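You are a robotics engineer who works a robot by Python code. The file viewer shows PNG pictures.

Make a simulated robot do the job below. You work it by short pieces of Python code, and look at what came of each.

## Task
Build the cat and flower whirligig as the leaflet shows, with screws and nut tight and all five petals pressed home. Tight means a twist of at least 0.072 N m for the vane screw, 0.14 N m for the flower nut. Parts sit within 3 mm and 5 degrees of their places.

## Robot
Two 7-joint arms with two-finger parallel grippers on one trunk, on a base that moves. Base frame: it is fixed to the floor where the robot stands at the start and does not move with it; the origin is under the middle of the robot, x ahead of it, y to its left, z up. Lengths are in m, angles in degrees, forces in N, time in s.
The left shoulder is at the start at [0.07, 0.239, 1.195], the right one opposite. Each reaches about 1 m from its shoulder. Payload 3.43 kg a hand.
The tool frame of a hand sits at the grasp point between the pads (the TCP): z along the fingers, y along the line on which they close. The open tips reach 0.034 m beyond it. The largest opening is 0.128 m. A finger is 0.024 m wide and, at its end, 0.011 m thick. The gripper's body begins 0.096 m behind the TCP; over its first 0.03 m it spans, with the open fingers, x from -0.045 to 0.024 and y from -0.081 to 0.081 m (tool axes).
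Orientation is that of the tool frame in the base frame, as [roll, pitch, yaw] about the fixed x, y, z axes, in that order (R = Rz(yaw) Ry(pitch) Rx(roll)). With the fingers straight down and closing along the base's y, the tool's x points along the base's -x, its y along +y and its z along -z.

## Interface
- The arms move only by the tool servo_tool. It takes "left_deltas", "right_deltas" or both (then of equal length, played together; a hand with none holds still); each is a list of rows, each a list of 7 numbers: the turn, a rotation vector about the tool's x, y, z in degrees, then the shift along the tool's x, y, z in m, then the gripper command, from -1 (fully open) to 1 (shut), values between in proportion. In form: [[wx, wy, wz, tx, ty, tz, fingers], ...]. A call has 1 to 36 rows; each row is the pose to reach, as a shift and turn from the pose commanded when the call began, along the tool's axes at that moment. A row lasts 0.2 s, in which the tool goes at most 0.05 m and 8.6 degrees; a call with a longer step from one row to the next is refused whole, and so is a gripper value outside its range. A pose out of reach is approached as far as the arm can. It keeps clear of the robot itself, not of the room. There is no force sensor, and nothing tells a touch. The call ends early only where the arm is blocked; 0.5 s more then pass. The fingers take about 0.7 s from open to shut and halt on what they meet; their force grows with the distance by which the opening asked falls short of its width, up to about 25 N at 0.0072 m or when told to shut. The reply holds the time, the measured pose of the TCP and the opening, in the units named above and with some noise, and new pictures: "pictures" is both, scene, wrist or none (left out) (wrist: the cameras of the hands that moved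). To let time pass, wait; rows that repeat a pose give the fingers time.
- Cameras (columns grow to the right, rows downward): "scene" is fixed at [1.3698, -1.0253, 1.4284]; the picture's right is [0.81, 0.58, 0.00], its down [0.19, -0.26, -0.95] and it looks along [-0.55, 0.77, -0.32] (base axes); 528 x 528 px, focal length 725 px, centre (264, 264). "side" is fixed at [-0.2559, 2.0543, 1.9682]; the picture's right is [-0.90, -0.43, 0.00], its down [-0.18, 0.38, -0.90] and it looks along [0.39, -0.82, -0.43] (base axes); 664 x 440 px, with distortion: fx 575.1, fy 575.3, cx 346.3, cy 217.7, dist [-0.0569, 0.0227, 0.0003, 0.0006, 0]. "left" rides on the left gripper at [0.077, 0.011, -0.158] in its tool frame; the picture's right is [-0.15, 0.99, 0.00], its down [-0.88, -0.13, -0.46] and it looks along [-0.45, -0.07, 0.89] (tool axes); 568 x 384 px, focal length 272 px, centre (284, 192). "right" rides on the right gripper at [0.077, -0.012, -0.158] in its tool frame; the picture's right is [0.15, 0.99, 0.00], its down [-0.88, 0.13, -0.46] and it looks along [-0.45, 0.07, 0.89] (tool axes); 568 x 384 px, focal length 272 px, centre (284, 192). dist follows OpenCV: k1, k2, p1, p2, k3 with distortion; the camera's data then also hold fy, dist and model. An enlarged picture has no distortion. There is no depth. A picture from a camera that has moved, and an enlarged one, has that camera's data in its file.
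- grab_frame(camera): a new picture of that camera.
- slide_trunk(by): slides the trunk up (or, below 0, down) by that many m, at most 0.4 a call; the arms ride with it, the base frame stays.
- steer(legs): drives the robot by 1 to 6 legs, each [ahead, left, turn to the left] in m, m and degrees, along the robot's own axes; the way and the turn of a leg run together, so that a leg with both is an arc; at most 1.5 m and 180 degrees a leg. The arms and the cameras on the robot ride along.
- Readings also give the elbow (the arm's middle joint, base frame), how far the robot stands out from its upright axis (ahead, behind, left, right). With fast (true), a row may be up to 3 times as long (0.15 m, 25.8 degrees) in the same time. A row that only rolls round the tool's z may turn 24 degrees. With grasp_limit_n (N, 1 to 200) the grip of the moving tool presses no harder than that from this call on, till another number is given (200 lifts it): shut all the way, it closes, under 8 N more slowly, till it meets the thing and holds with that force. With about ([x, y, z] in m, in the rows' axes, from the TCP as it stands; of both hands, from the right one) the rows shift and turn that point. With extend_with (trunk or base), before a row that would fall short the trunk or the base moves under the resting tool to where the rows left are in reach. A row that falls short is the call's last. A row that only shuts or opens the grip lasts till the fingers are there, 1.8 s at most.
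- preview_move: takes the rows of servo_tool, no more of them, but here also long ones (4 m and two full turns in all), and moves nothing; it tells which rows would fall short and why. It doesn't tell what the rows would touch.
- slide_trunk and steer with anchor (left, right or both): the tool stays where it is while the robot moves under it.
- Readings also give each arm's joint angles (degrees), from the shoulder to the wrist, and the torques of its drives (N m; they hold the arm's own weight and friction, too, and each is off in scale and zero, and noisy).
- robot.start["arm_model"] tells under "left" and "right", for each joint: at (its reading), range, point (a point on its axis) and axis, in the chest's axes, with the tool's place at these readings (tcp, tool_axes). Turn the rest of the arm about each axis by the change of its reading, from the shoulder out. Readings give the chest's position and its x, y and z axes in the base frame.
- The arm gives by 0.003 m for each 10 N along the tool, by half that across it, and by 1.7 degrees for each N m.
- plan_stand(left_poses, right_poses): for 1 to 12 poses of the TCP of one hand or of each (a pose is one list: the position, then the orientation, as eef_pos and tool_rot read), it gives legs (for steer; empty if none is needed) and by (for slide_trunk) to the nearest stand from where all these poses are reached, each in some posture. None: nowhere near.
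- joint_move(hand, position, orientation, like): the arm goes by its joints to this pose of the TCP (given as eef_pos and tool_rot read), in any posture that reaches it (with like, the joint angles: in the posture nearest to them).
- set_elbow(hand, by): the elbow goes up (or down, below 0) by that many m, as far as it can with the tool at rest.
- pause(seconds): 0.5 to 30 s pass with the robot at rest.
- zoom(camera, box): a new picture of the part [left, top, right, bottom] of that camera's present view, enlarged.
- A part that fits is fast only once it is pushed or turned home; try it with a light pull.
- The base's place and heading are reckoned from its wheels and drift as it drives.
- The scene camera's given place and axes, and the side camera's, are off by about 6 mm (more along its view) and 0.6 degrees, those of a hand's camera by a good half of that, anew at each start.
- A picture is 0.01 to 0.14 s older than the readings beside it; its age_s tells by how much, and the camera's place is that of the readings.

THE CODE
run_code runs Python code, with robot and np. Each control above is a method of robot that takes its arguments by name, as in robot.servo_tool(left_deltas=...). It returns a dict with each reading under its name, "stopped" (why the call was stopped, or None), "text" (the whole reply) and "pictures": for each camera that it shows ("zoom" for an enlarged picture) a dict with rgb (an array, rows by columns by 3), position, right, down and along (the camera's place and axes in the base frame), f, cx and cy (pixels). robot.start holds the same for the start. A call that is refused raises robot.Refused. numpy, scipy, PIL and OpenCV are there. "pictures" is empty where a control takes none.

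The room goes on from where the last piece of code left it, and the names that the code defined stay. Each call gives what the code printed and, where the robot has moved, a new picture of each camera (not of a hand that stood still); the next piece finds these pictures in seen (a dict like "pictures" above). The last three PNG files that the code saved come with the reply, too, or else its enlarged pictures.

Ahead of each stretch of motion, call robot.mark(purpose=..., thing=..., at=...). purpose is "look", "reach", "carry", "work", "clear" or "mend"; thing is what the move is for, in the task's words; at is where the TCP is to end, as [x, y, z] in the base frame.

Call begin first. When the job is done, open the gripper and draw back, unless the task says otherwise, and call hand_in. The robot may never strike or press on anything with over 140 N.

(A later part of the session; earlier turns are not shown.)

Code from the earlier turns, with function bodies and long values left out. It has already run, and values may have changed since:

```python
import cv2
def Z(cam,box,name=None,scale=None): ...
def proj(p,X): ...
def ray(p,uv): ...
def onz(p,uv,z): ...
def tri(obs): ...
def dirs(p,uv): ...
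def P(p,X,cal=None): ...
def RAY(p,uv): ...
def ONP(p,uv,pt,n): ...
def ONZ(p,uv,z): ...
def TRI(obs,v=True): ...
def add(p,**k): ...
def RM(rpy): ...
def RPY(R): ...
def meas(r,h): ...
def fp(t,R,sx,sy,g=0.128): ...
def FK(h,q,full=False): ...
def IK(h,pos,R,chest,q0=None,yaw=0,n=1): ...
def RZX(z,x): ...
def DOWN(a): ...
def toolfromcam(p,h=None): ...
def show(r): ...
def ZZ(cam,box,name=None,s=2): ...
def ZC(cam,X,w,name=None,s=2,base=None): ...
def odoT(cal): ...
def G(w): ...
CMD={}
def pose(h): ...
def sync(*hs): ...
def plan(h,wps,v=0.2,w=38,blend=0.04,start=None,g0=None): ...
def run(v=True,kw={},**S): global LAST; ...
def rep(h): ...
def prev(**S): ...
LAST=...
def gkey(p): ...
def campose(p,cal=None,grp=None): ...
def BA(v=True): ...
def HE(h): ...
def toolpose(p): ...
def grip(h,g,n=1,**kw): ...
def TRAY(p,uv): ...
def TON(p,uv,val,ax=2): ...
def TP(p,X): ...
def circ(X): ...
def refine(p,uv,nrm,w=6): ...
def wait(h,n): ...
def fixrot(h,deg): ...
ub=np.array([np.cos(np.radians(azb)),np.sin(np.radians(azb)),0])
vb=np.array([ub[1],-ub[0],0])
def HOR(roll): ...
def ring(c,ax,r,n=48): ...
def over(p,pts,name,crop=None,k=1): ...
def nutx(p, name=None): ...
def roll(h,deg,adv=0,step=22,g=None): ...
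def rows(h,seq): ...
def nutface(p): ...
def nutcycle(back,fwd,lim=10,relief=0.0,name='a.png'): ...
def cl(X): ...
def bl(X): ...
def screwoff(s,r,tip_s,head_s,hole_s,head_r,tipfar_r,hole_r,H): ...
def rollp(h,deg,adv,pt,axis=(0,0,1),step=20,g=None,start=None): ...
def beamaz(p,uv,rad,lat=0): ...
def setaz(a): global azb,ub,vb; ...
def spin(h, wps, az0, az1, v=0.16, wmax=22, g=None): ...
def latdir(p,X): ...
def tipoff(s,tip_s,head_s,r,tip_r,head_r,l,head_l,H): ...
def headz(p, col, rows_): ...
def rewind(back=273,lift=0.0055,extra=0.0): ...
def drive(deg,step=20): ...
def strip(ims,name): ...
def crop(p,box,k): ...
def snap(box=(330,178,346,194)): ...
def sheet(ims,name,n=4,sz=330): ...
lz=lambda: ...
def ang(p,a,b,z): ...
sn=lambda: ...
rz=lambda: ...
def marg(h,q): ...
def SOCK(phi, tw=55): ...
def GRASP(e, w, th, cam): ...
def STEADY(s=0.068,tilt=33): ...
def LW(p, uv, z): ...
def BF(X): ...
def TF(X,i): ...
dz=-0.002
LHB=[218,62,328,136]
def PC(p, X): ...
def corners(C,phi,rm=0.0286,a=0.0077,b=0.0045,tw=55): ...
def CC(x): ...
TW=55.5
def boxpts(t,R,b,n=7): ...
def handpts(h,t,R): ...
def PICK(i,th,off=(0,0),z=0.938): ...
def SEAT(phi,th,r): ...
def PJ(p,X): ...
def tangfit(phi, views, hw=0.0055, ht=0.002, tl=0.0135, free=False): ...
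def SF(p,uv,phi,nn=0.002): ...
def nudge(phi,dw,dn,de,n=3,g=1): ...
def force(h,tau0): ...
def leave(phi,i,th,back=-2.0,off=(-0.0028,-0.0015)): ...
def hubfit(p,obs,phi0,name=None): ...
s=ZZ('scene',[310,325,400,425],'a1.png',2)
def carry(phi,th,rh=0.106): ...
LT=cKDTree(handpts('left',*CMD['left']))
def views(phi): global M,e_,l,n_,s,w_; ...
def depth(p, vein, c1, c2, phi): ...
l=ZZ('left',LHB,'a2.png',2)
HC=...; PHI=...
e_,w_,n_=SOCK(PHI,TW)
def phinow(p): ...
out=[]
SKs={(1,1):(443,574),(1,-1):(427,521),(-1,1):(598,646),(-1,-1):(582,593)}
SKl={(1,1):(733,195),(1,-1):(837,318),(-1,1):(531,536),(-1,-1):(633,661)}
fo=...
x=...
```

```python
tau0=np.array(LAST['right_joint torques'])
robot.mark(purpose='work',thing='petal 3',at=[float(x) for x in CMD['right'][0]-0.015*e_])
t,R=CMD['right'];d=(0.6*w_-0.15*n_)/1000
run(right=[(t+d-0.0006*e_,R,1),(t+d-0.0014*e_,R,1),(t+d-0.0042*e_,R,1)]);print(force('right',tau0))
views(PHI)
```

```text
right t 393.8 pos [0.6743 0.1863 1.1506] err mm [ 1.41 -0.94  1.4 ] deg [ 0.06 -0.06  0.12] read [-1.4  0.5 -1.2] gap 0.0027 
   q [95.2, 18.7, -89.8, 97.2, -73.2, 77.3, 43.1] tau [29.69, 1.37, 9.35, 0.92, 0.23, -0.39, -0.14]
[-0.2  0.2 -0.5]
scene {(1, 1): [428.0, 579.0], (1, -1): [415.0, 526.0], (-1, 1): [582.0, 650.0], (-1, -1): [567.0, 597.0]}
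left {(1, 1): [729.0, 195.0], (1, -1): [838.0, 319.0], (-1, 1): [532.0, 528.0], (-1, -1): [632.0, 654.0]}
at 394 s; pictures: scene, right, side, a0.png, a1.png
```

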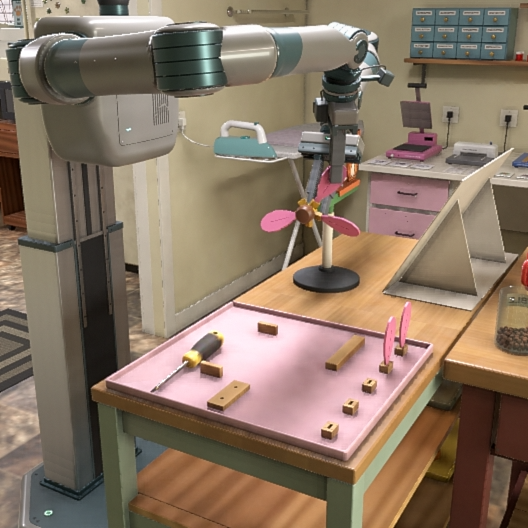

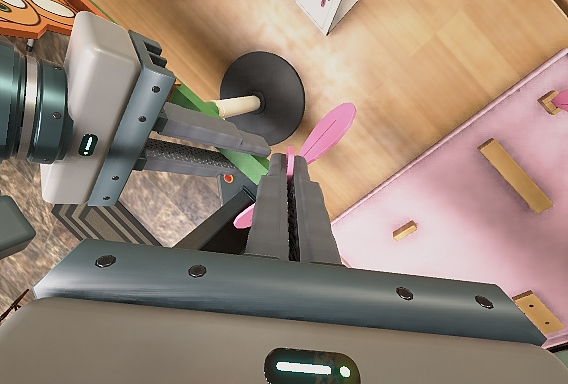

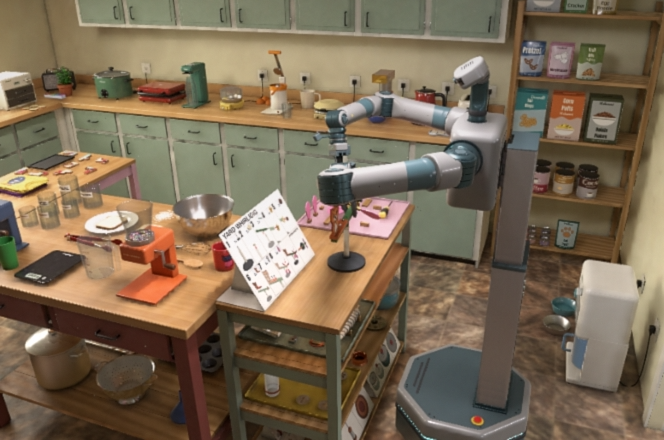

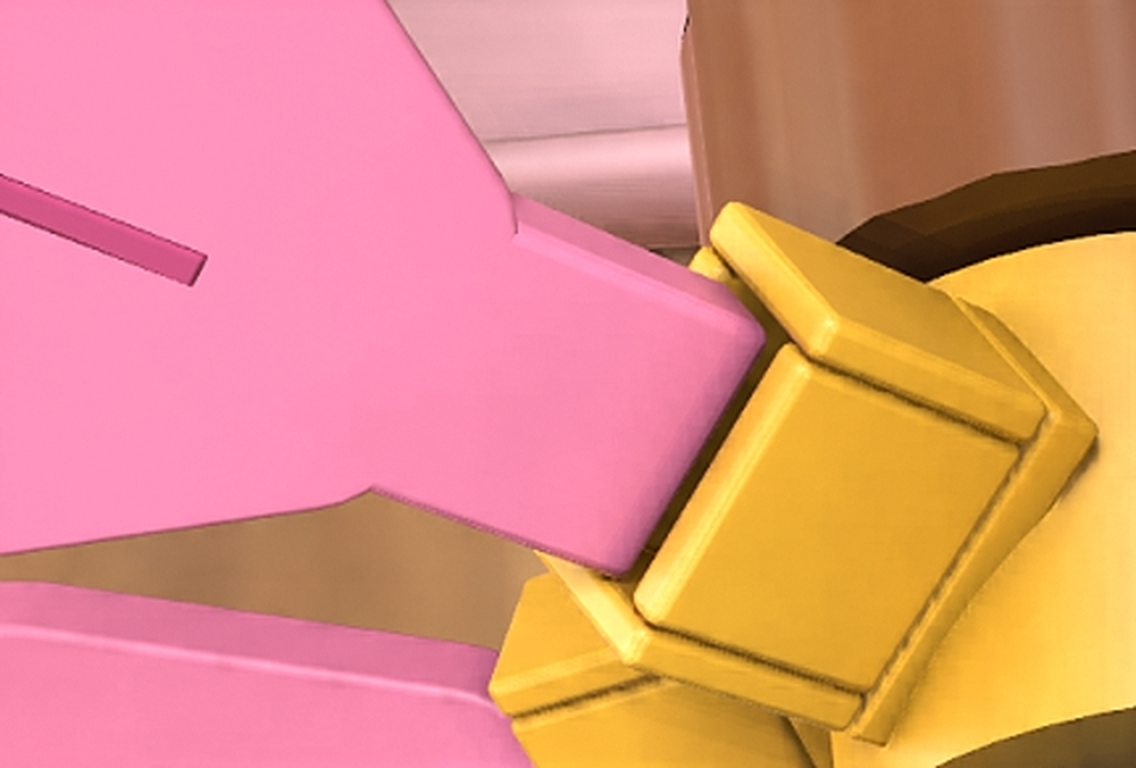

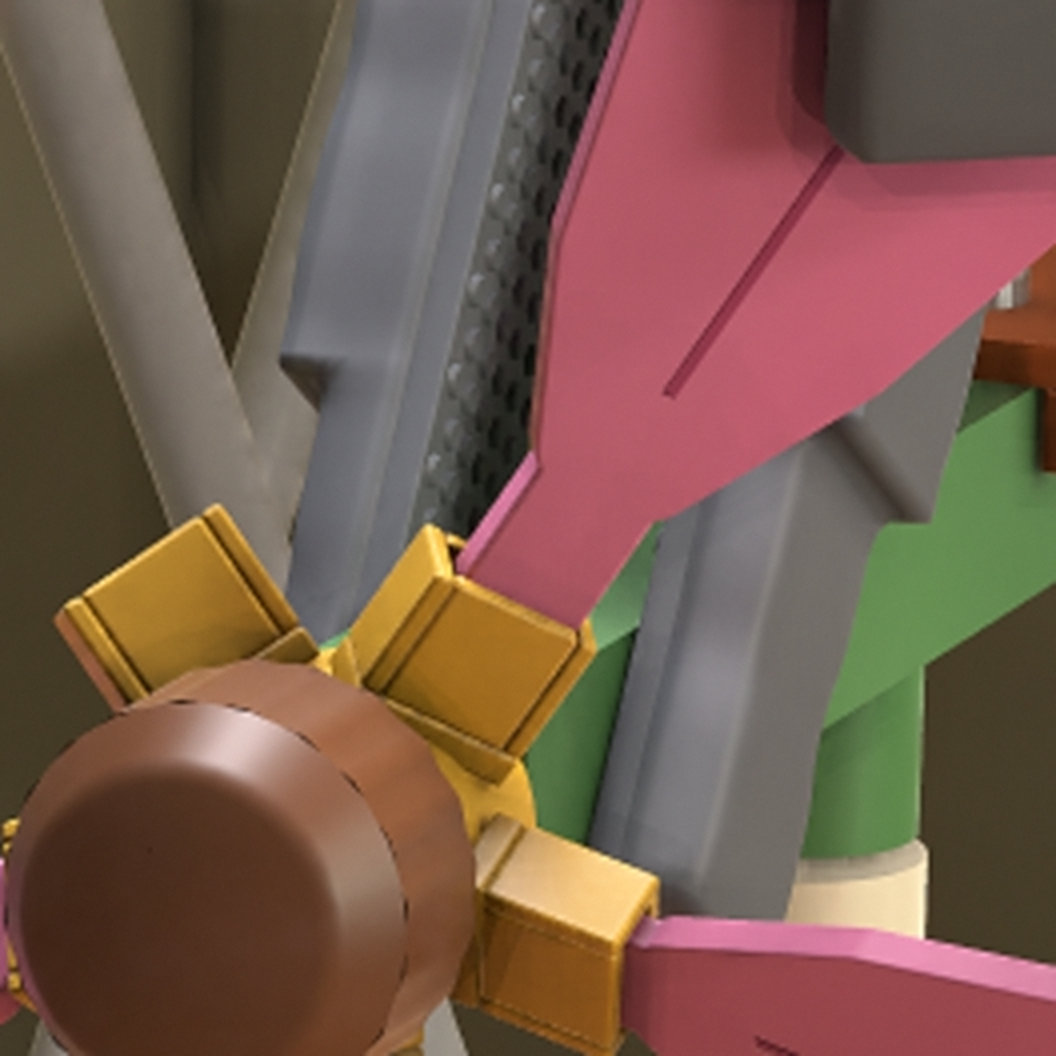

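```python
x=tangfit(PHI,[(s,SKs,{(1,1,1):(541,469),(-1,1,1):(653,523)}),
 (l,SKl,{(1,-1,0):(769,335),(-1,-1,0):(623,579),(1,-1,1):(517,234),(-1,-1,1):(372,489)})],tl=0.013)
```

```text
scene socket off [14.5 -4.5] res [[0.0, -1.0], [-2.0, -0.0], [2.0, 0.0], [0.0, 1.0]]
left socket off [0.7 3.2] res [[3.0, -4.0], [-1.0, -4.0], [-2.0, 5.0], [0.0, 3.0]]
w,n,e mm, lean deg [-0.57  1.2  -0.98  0.18] res [4.0, 2.0, 3.0, -1.0, 5.0, 4.0, 5.0, 1.0, -2.0, -4.0, -4.0, -2.0]
at 394 s; pictures: none, as the robot has not moved
```

```python
t,R=CMD['right'];d0=(0.3*w_-0.7*n_)/1000
run(right=[(t+d0-d/1000*e_,R,1) for d in(2,5,8,11,13,14.5,15.5)]);print(force('right',tau0))
views(PHI)
```

```text
right t 395.3 pos [0.6674 0.1834 1.1405] err mm [ 3.4  -2.61  3.97] deg [ 0.21 -0.06 -0.06] read [-2.   1.6 -0.1] gap 0.0027 
   q [94.5, 19.3, -90.2, 99.2, -74.3, 76.2, 44.4] tau [26.1, 0.68, 7.07, 2.82, 0.69, 0.02, -0.18]
[-3.4  0.1 -6.2]
scene {(1, 1): [428.0, 579.0], (1, -1): [415.0, 526.0], (-1, 1): [582.0, 650.0], (-1, -1): [567.0, 597.0]}
left {(1, 1): [729.0, 195.0], (1, -1): [838.0, 319.0], (-1, 1): [532.0, 528.0], (-1, -1): [632.0, 654.0]}
at 395 s; pictures: scene, right, side, a0.png, a1.png
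```

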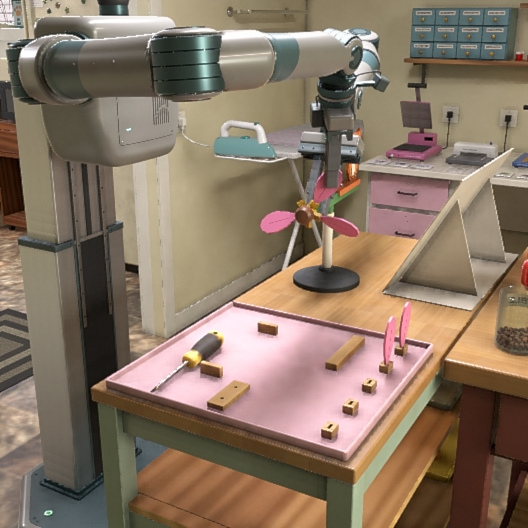

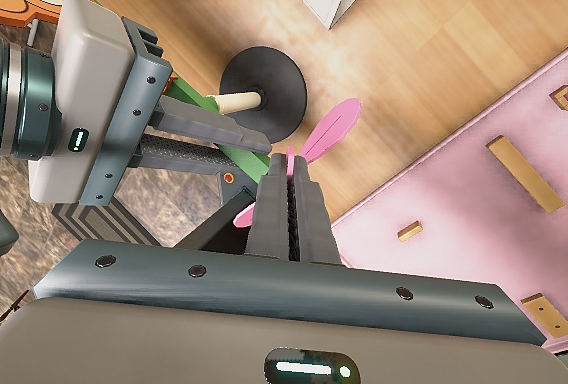

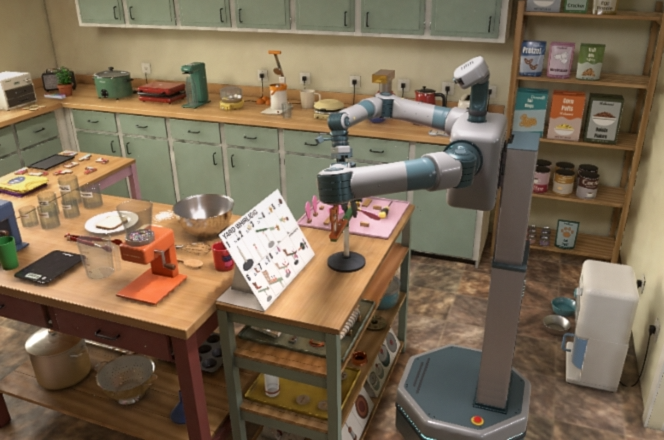

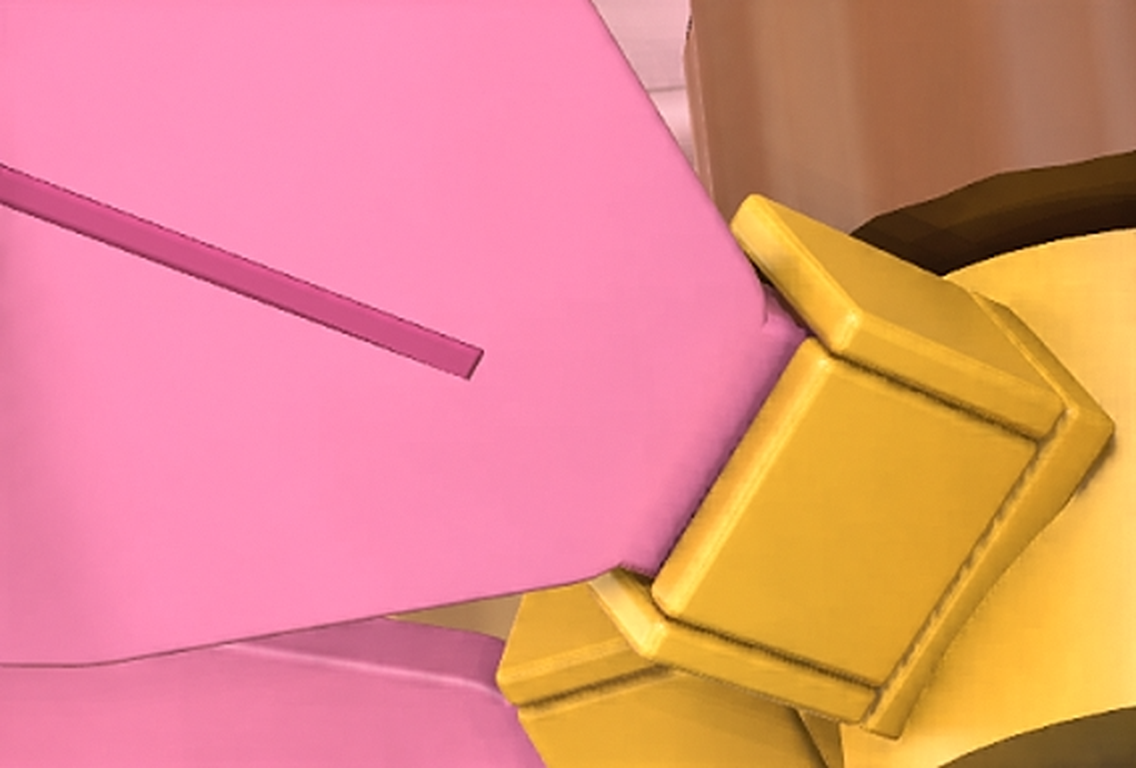

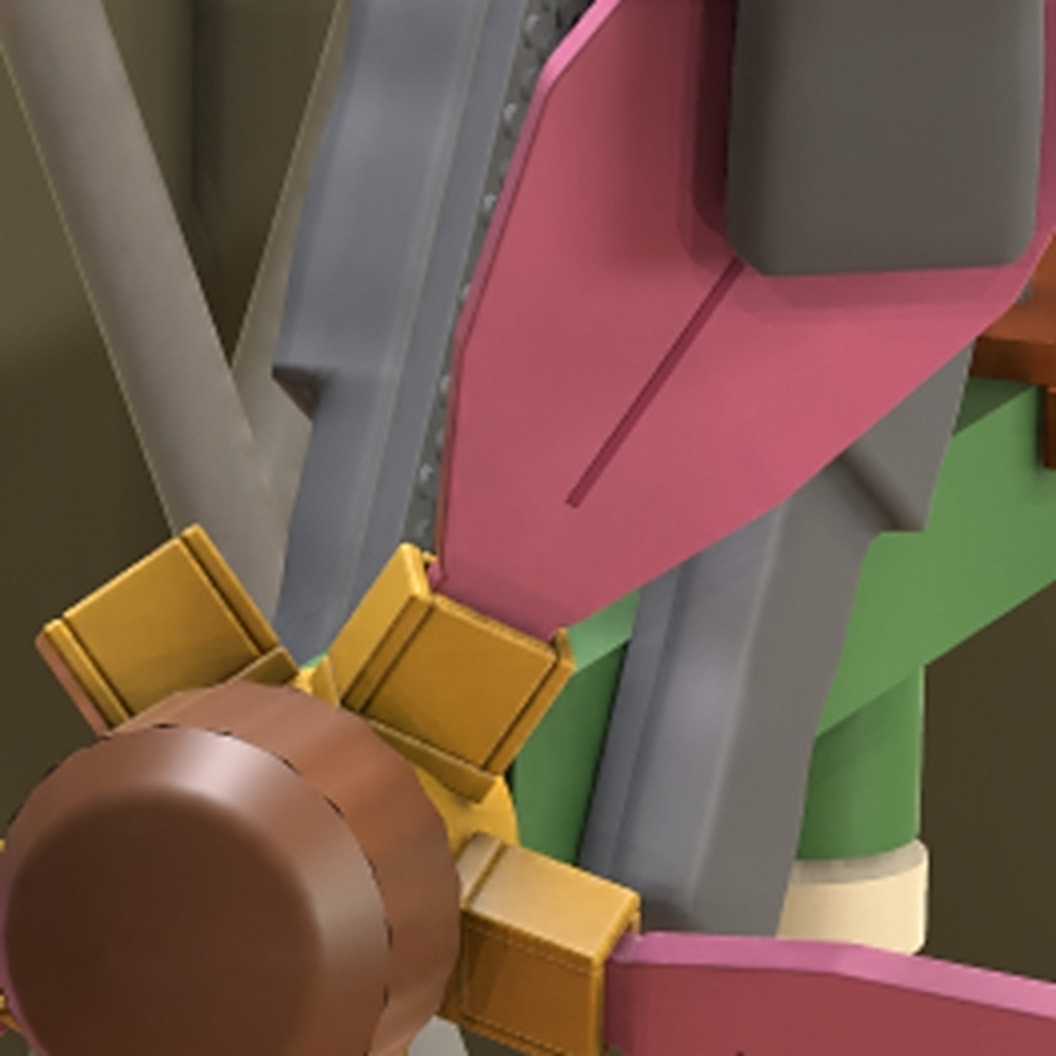

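```python
print('petal3',depth(s,(571,505),(420,593),(575,665),PHI))
run(right=nudge(PHI,0,0,7.5,n=3));print(force('right',tau0))
views(PHI)
```

```text
petal3 12.024613358546059
right t 396.3 pos [0.6691 0.1853 1.1425] err mm [ 1.13 -1.53 -0.37] deg [ 0.07 -0.07  0.13] read [-1.1 -0.1  0. ] gap 0.0027 
   q [94.7, 19.0, -90.1, 98.7, -74.0, 76.7, 44.0] tau [30.75, 2.11, 9.86, -0.16, 0.37, -0.26, -0.19]
[-0.1 -1.   1.8]
scene {(1, 1): [428.0, 579.0], (1, -1): [415.0, 526.0], (-1, 1): [582.0, 650.0], (-1, -1): [567.0, 597.0]}
left {(1, 1): [729.0, 195.0], (1, -1): [838.0, 319.0], (-1, 1): [532.0, 528.0], (-1, -1): [632.0, 654.0]}
at 396 s; pictures: scene, side, a0.png, a1.png
```

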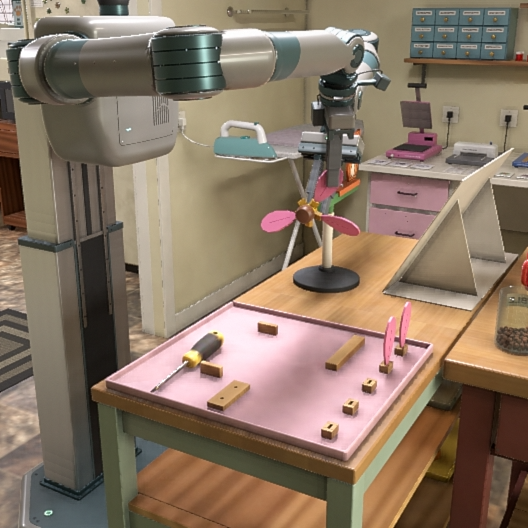

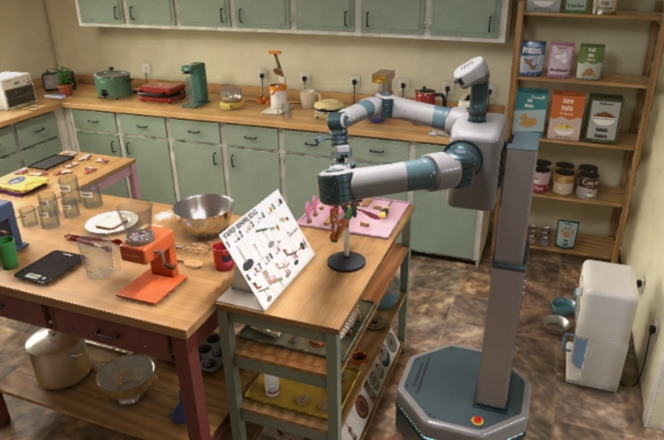

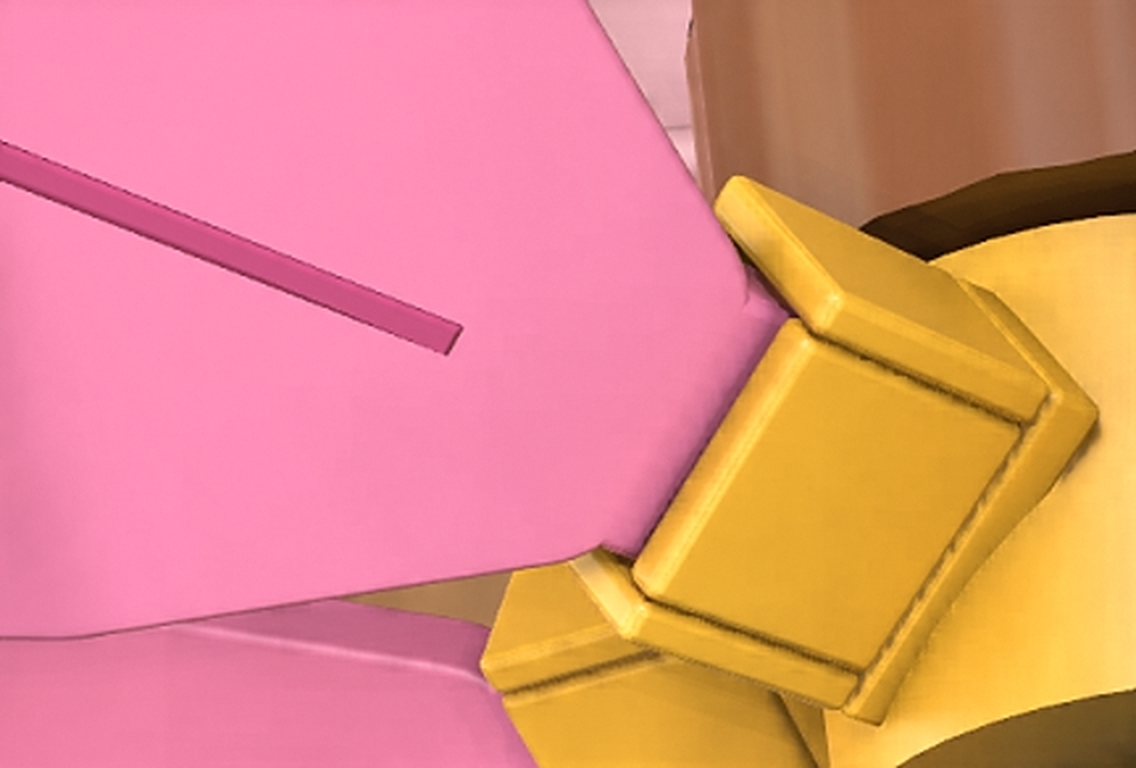

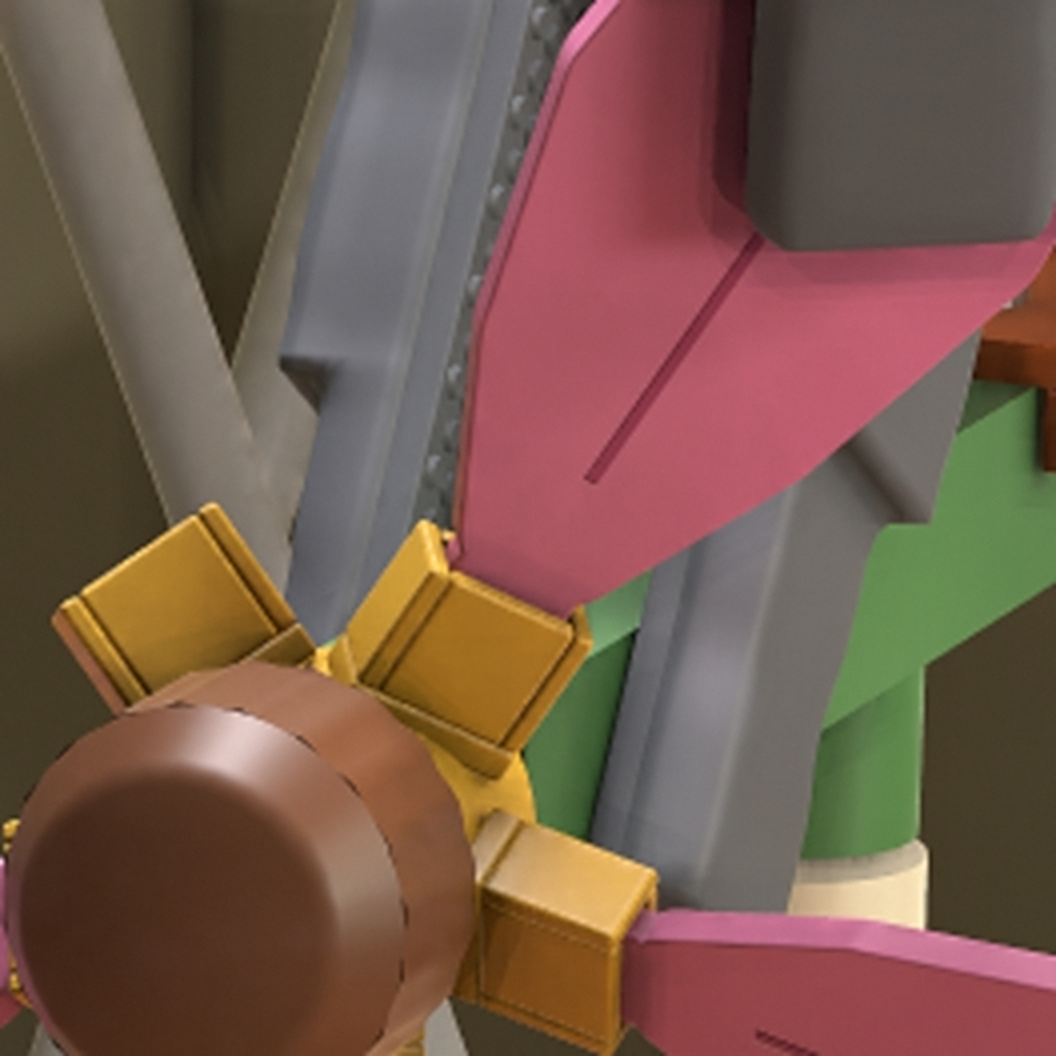

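```python
TH=38;Rq,tp=leave(PHI,3,TH,back=-1.5,off=(-0.0017,-0.0013))
robot.mark(purpose='reach',thing='petal 4',at=[float(x) for x in tp])
run(right=Rq)
r=ZZ('right',[220,60,350,200],'a1.png',2)
l=ZZ('left',LHB,'a2.png',2)
```

```text
right t 401.1 pos [ 0.9118 -0.0738  0.9968] err mm [ 2.04 -1.29 -0.27] deg [-0.09 -0.01 -0.05] read [-1.   1.2 -0.4] gap 0.0259 
   q [72.2, 34.0, -74.2, 52.4, -67.7, 76.0, -79.6] tau [31.43, 5.28, 6.86, 3.46, 0.71, -0.23, -0.07]
at 402 s; pictures: scene, right, side, a1.png, a2.png
```

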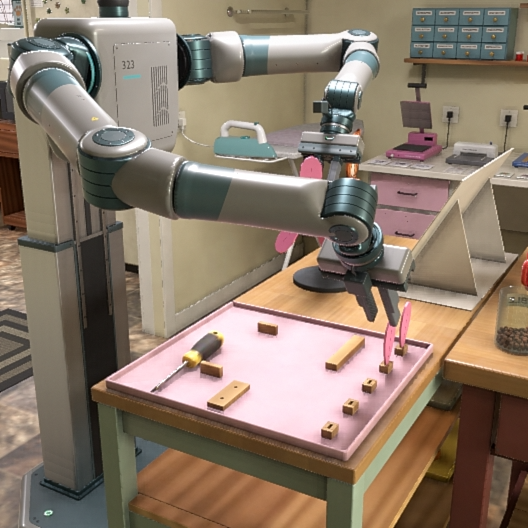

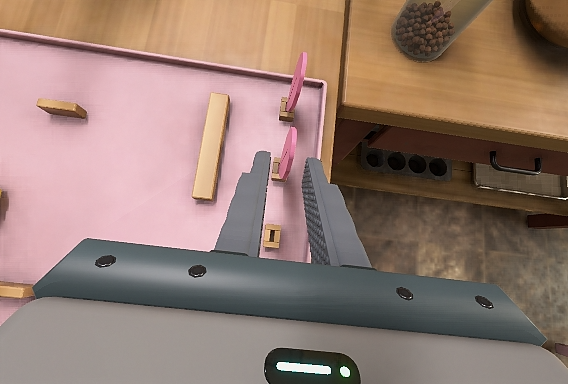

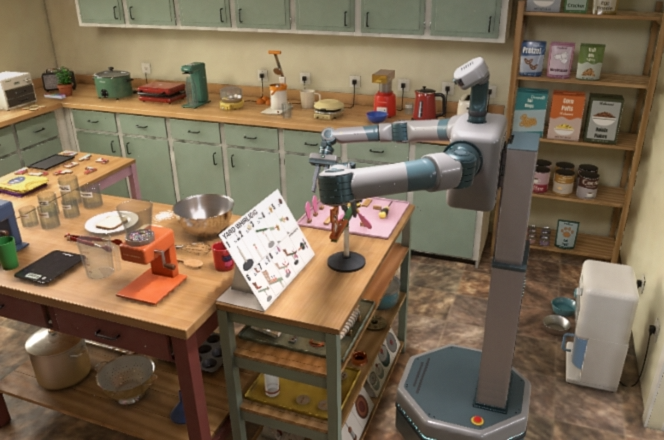

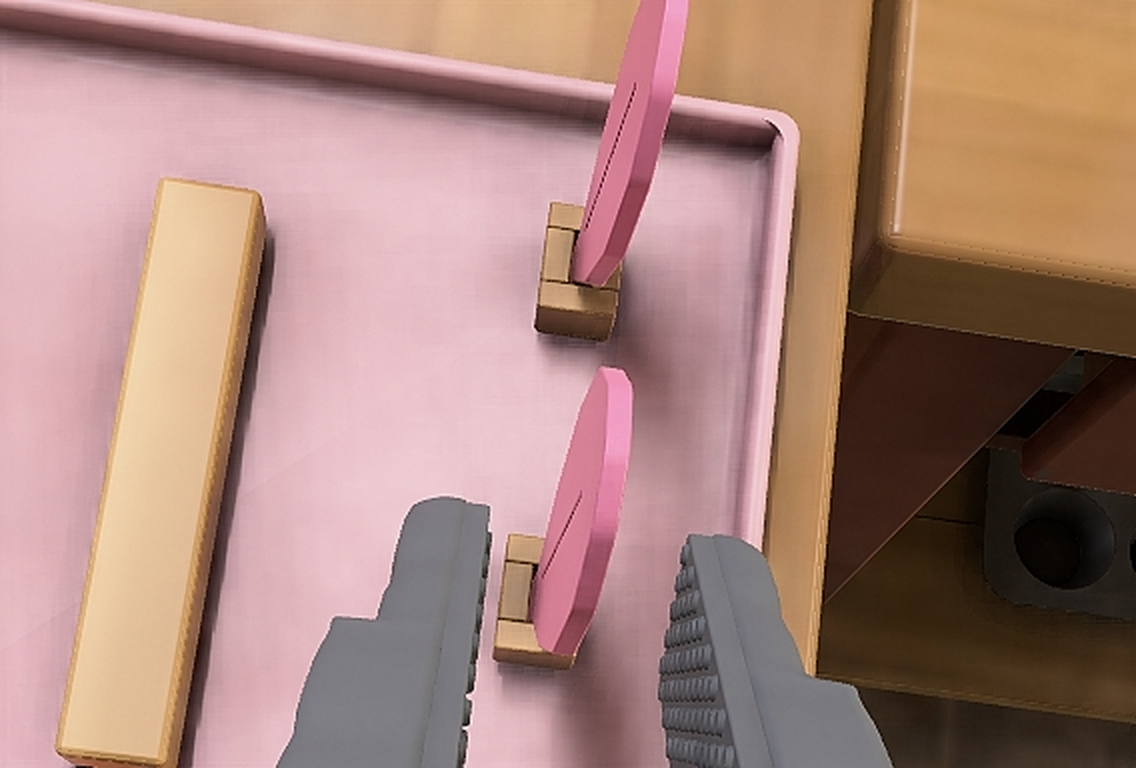

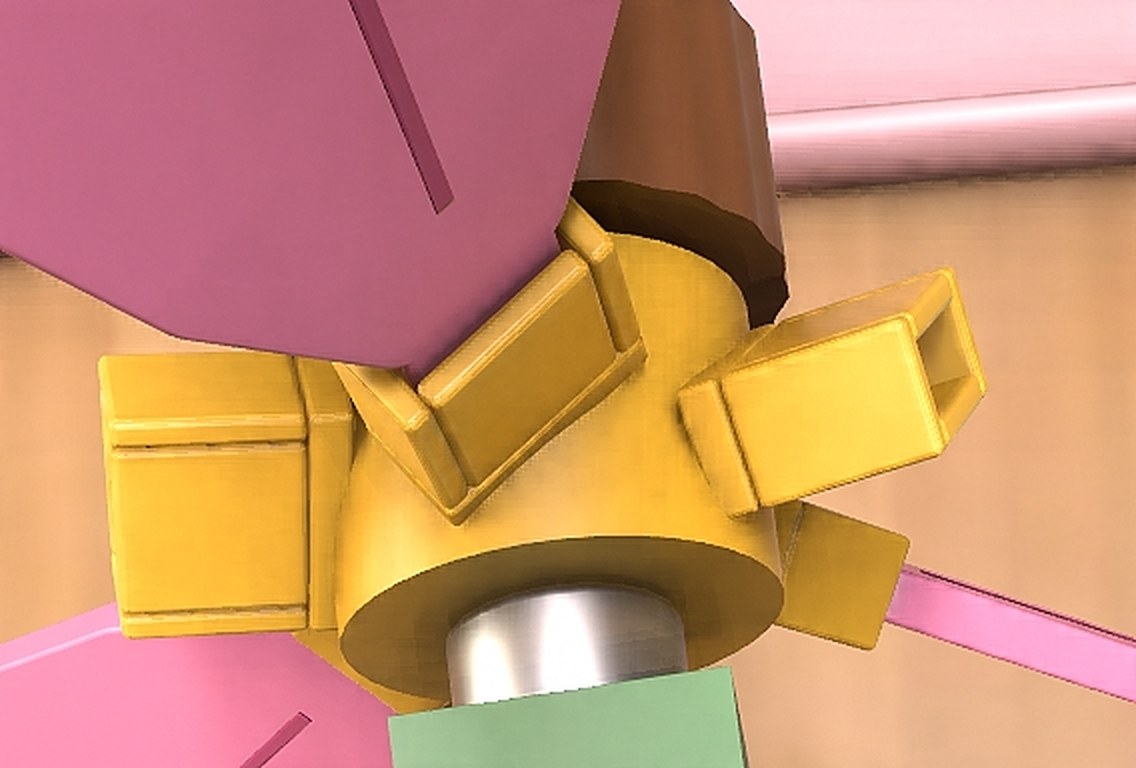

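```python
for uv,z in[((615,367),0.930),((562,654),0.930),((508,535),0.882),((494,652),0.882)]: print(uv,TF(LW(r,uv,z+dz),3))
HC,PHI=hubfit(l,[(97,355),(106,421),(120,640),(948,265),(989,391),(944,456),(910,313),(912,538),(875,652)],75)
tp,Rp=PICK(3,TH,(-0.0017,-0.0013))
run(right=plan('right',[(tp-Rp[:,2]*0.02,Rp,G(0.022),0.1),(tp,Rp,G(0.018),0.07)])+[(tp,Rp,1)]*3)
print([phinow(ZZ('left',LHB)) for i in range(5)])
l=ZZ('left',LHB,'a2.png',2)
```

```text
(615, 367) [  3.1  28.4 928. ]
(562, 654) [ -0.3 -24.1 928. ]
(508, 535) [-10.9  10.9 880. ]
(494, 652) [-10.7 -13.7 880. ]
[ 0.118   0.      1.0502 74.1653] [0, 1, 3, 12, 13, 15, 14, 10, 11] [[-1.0, 0.0], [1.0, 5.0], [1.0, -4.0], [4.0, -3.0], [1.0, 1.0], [0.0, -3.0], [-7.0, 2.0], [-1.0, 1.0], [-3.0, 1.0]]
right t 404.1 pos [ 0.9076 -0.0377  0.9548] err mm [1.58 1.1  1.07] deg [-0.09 -0.    0.17] read [ 1.  -0.5 -1.7] gap 0.0031 
   q [69.3, 30.5, -74.7, 50.7, -68.9, 72.4, -80.1] tau [33.41, 4.59, 6.77, 2.73, 0.51, -0.71, -0.23]
[(np.float64(70.66529688929005), np.float64(0.785)), (np.float64(70.66529688929005), np.float64(0.786)), (np.float64(70.66529688929005), np.float64(0.772)), (np.float64(70.66529688929005), np.float64(0.795)), (np.float64(70.66529688929005), np.float64(0.773))]
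at 404 s; pictures: scene, right, side, a2.png
```

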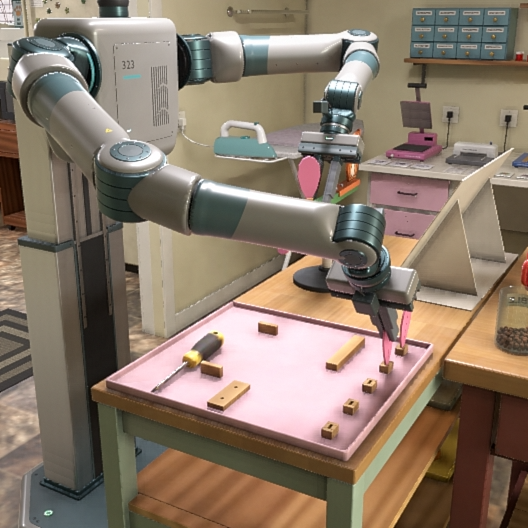

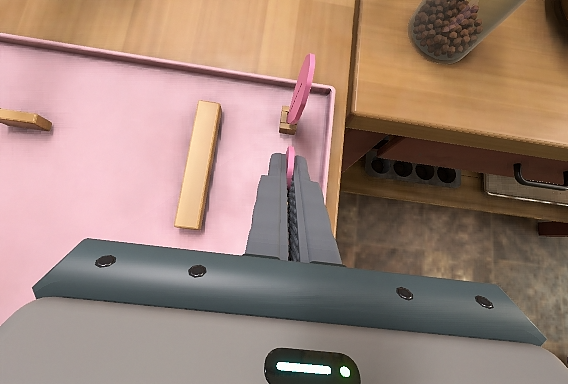

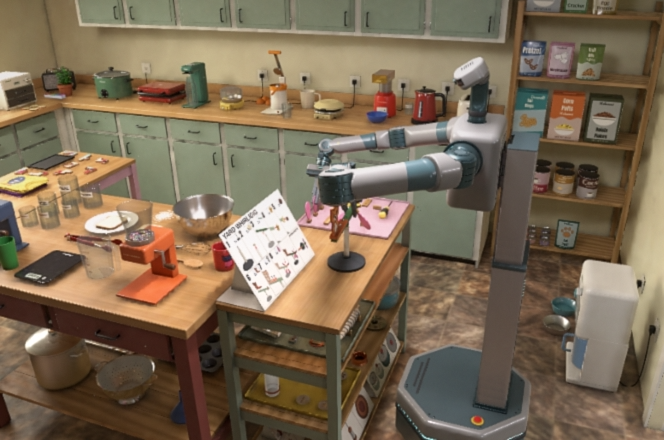

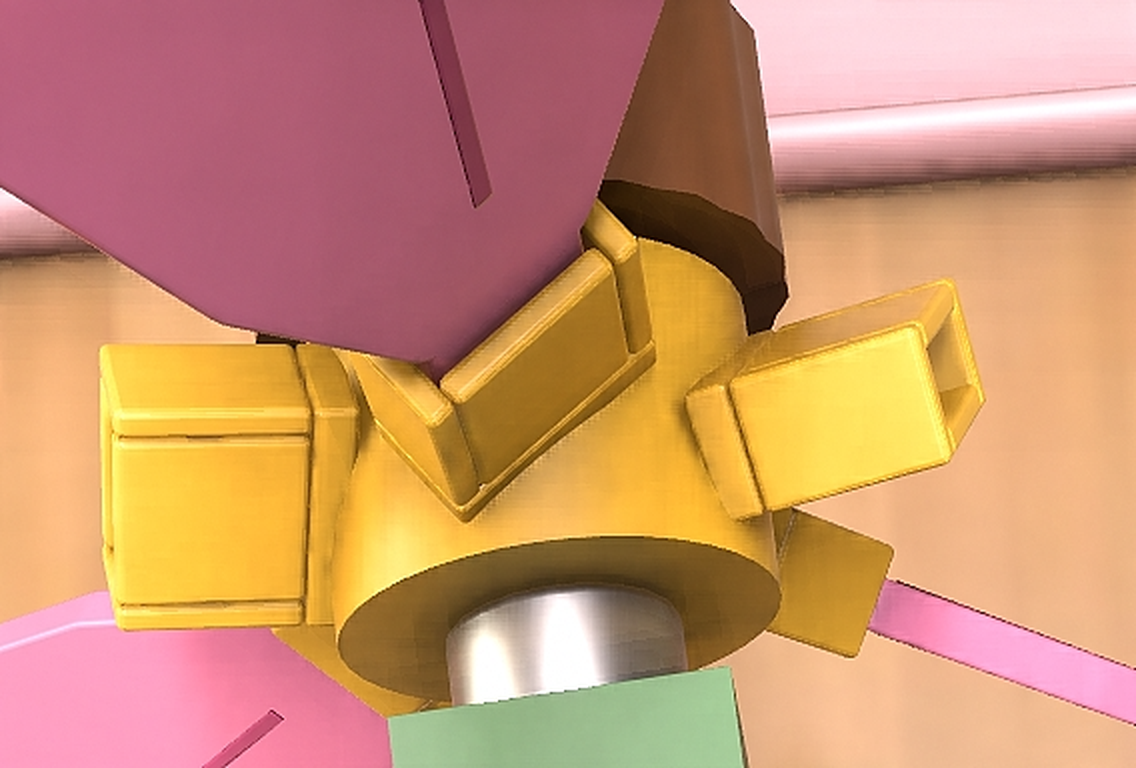

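```python
HC,PHI=hubfit(l,[(99,344),(112,411),(117,632),(100,548),(952,277),(987,398),(952,461),(921,320),(895,548),(856,659)],71)
e_,w_,n_=SOCK(PHI,TW);OFFW=np.array([0.0005,0.0018,-0.0012])
Rq=carry(PHI,TH,0.106)
tipT=Rq[-1][1].T@(HC+0.0346*e_-Rq[-1][0])
for a,b,g in Rq[::2]:
    X=a+b@tipT;d=X-HC;print(np.round(X,3),'axial',round(-d@ub,3),'r',round(np.hypot(d@vb,d[2]),3),'phi',round(np.degrees(np.arctan2(d@vb,d[2]))),round(LT.query(handpts('right',a,b))[0].min(),3),round(handpts('right',a,b)[:,1].max(),3))
prev(right=Rq)
```

```text
[ 0.1181  0.0002  1.0502 70.9418] [0, 1, 3, 2, 12, 13, 15, 14, 10, 11] [[-1.0, -2.0], [1.0, 2.0], [-1.0, -6.0], [2.0, 6.0], [2.0, -4.0], [0.0, 4.0], [1.0, -1.0], [-5.0, 3.0], [-0.0, -1.0], [-2.0, 0.0]]
[ 0.905 -0.029  0.874] axial 0.259 r 0.303 phi 126 0.34 -0.005
[ 0.886 -0.033  0.917] axial 0.26 r 0.263 phi 120 0.321 -0.009
[ 0.851 -0.028  0.959] axial 0.249 r 0.213 phi 115 0.29 -0.0
[ 0.822 -0.004  0.981] axial 0.22 r 0.183 phi 112 0.256 0.035
[0.793 0.023 1.005] axial 0.188 r 0.153 phi 107 0.226 0.081
[0.766 0.054 1.034] axial 0.152 r 0.126 phi 98 0.199 0.121
[0.729 0.109 1.055] axial 0.091 r 0.099 phi 87 0.152 0.176
[0.69  0.172 1.071] axial 0.022 r 0.075 phi 74 0.103 0.238
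[0.659 0.189 1.066] axial 0.0 r 0.047 phi 71 0.07 0.255
[0.647 0.187 1.061] axial 0.0 r 0.035 phi 71 0.058 0.253
every row is in reach
at 404 s; pictures: scene, side
```

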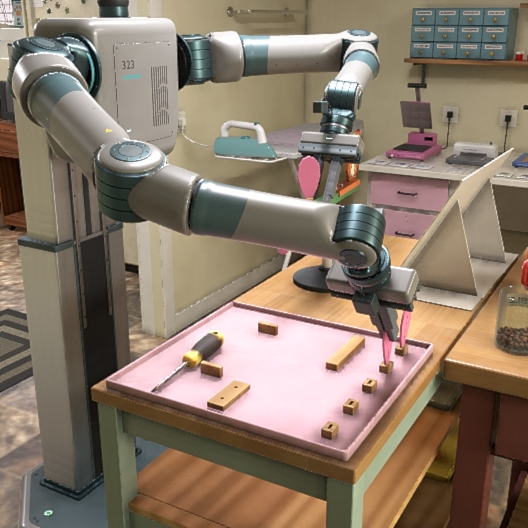

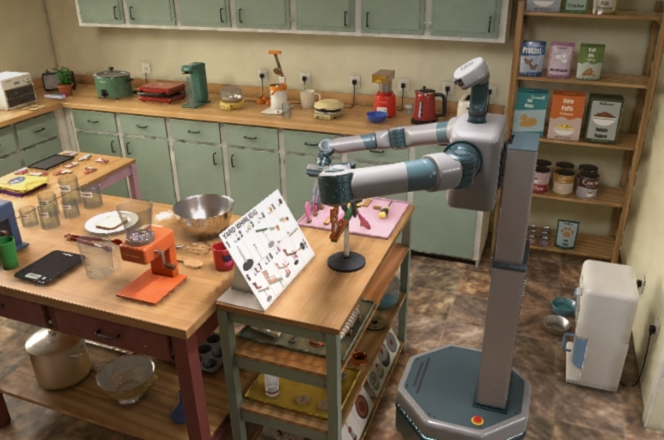

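```python
robot.mark(purpose='carry',thing='petal 4',at=[float(x) for x in SEAT(PHI,TH,0.088)[0]])
run(right=Rq)
def settle():
    fo=None
    for i in range(10):
        f=phinow(ZZ('left',LHB))[0];print(round(f,1),end=' ')
        if f==fo: break
        fo=f
    print()
settle();views(PHI)
```

```text
right t 409.3 pos [0.7273 0.1944 1.099 ] err mm [ 0.38 -1.83  0.74] deg [-0.02 -0.27  0.42] read [ 0.1  1.4 -0. ] gap 0.0031 
   q [84.5, 6.7, -87.8, 55.4, -54.4, 98.5, 24.9] tau [33.59, 1.4, 7.48, 2.29, 0.82, 0.26, -0.2]
71.9 71.9 
scene {(1, 1): [431.0, 529.0], (1, -1): [445.0, 456.0], (-1, 1): [510.0, 649.0], (-1, -1): [523.0, 576.0]}
left {(1, 1): [686.0, 162.0], (1, -1): [710.0, 270.0], (-1, 1): [692.0, 485.0], (-1, -1): [714.0, 596.0]}
at 409 s; pictures: scene, right, side, a0.png, a1.png
```

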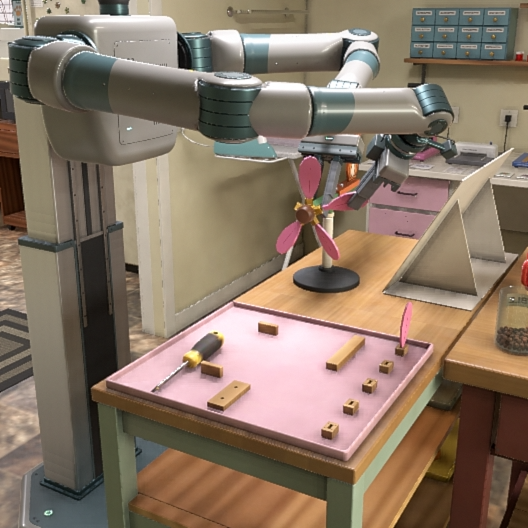

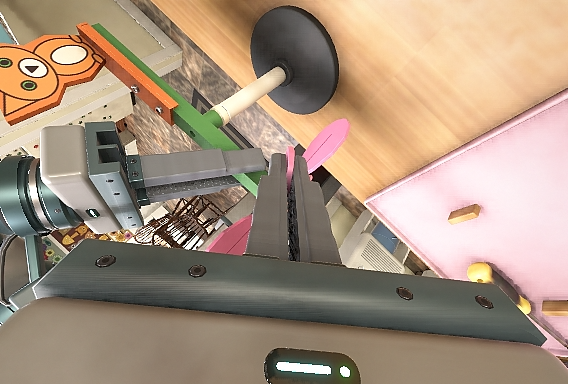

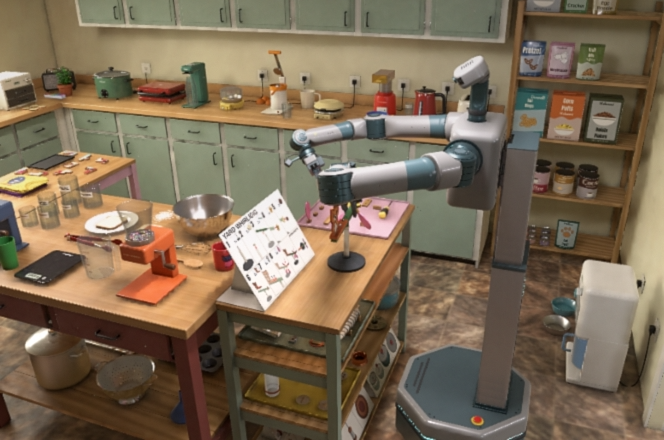

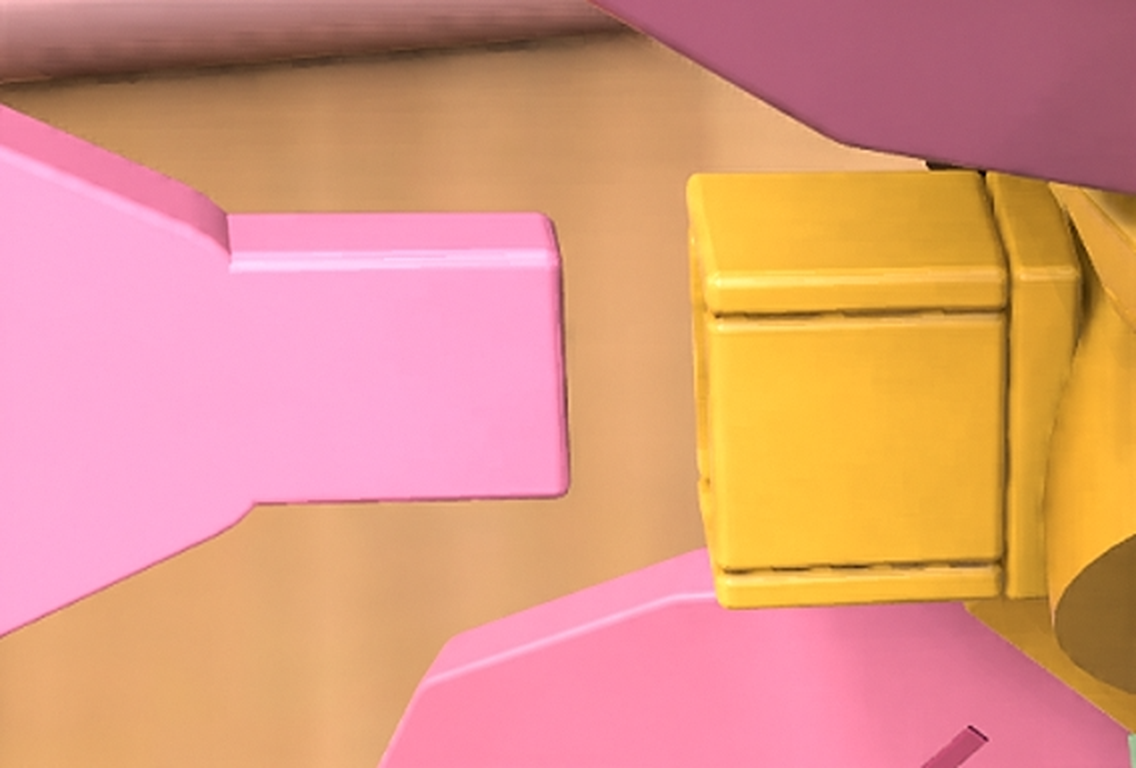

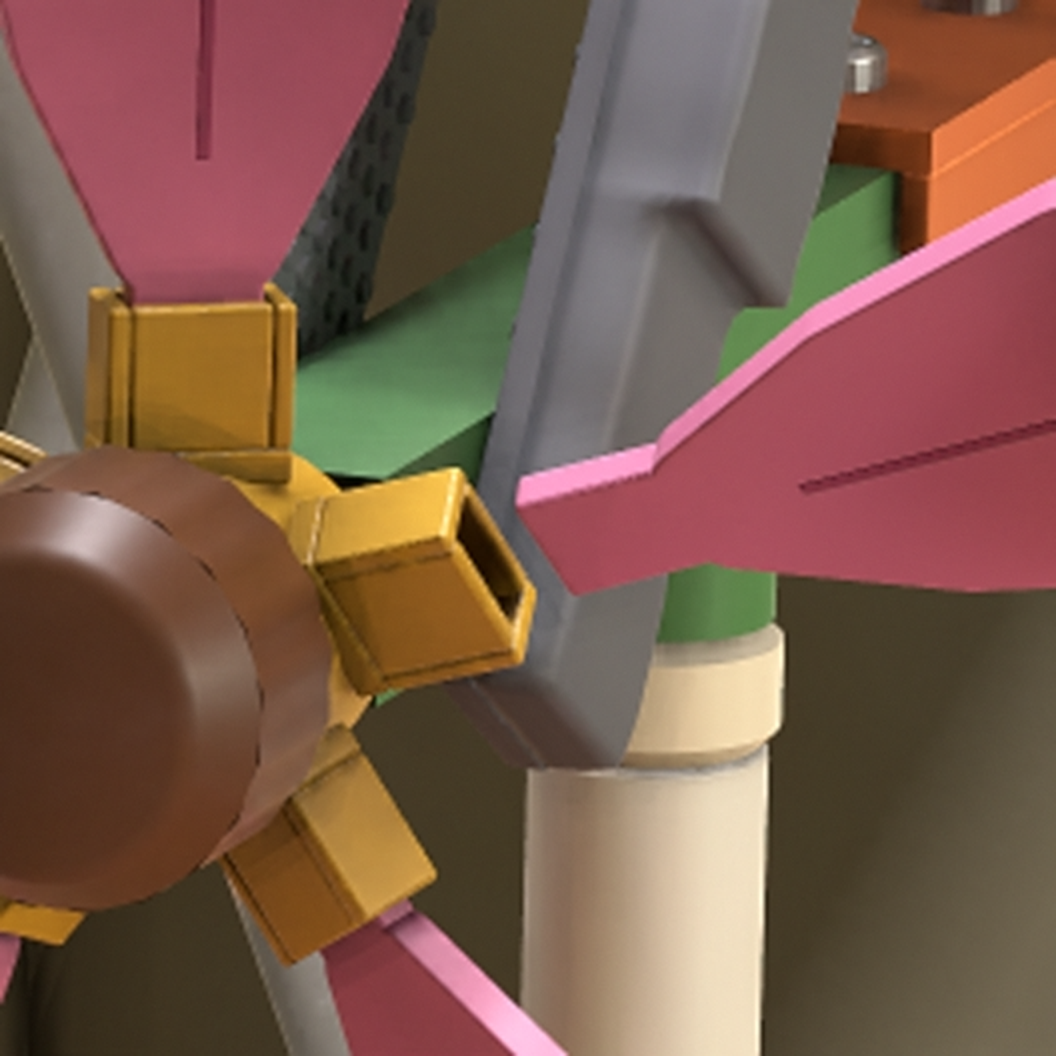

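```python
SKs={(1,1):(446,540),(1,-1):(460,464),(-1,1):(523,662),(-1,-1):(538,588)};SKl={(1,1):(686,172),(1,-1):(706,274),(-1,1):(697,495),(-1,-1):(718,610)}
x=tangfit(PHI,[(s,SKs,{(1,1,0):(517,509),(-1,1,0):(576,597),(1,-1,0):(519,477),(1,1,1):(656,470),(-1,1,1):(712,563)}),
 (l,SKl,{(1,-1,0):(562,258),(-1,-1,0):(571,498),(1,1,0):(551,211),(1,-1,1):(230,262),(-1,-1,1):(254,504)})],tl=0.013)
```

```text
scene socket off [14.6 11. ] res [[1.0, -0.0], [1.0, -3.0], [-1.0, 2.0], [0.0, 1.0]]
left socket off [1.3 9.4] res [[-2.0, 0.0], [-5.0, -5.0], [4.0, 0.0], [3.0, 5.0]]
w,n,e mm, lean deg [ 1.66 -0.04  5.67  0.22] res [-5.0, 0.0, -6.0, -1.0, -0.0, -3.0, -3.0, 5.0, -2.0, -0.0, -0.0, 2.0, -0.0, 3.0, 1.0, -1.0, -5.0, -1.0, -5.0, 2.0]
at 409 s; pictures: none, as the robot has not moved
```

```python
run(right=nudge(PHI,-1.7,0.3,-3.8,n=3))
settle();views(PHI)
```

```text
right t 410.3 pos [0.7252 0.1941 1.0952] err mm [ 1.41 -2.29 -0.39] deg [-0.11 -0.18  0.46] read [-0.1  0.5  0.4] gap 0.0031 
   q [84.3, 7.0, -87.9, 56.2, -54.5, 98.0, 25.2] tau [33.87, 1.27, 7.47, 1.97, 0.86, -0.01, -0.18]
71.9 71.9 
scene {(1, 1): [431.0, 529.0], (1, -1): [445.0, 456.0], (-1, 1): [510.0, 649.0], (-1, -1): [523.0, 576.0]}
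left {(1, 1): [686.0, 162.0], (1, -1): [710.0, 270.0], (-1, 1): [692.0, 485.0], (-1, -1): [714.0, 596.0]}
at 410 s; pictures: scene, right, side, a0.png, a1.png
```

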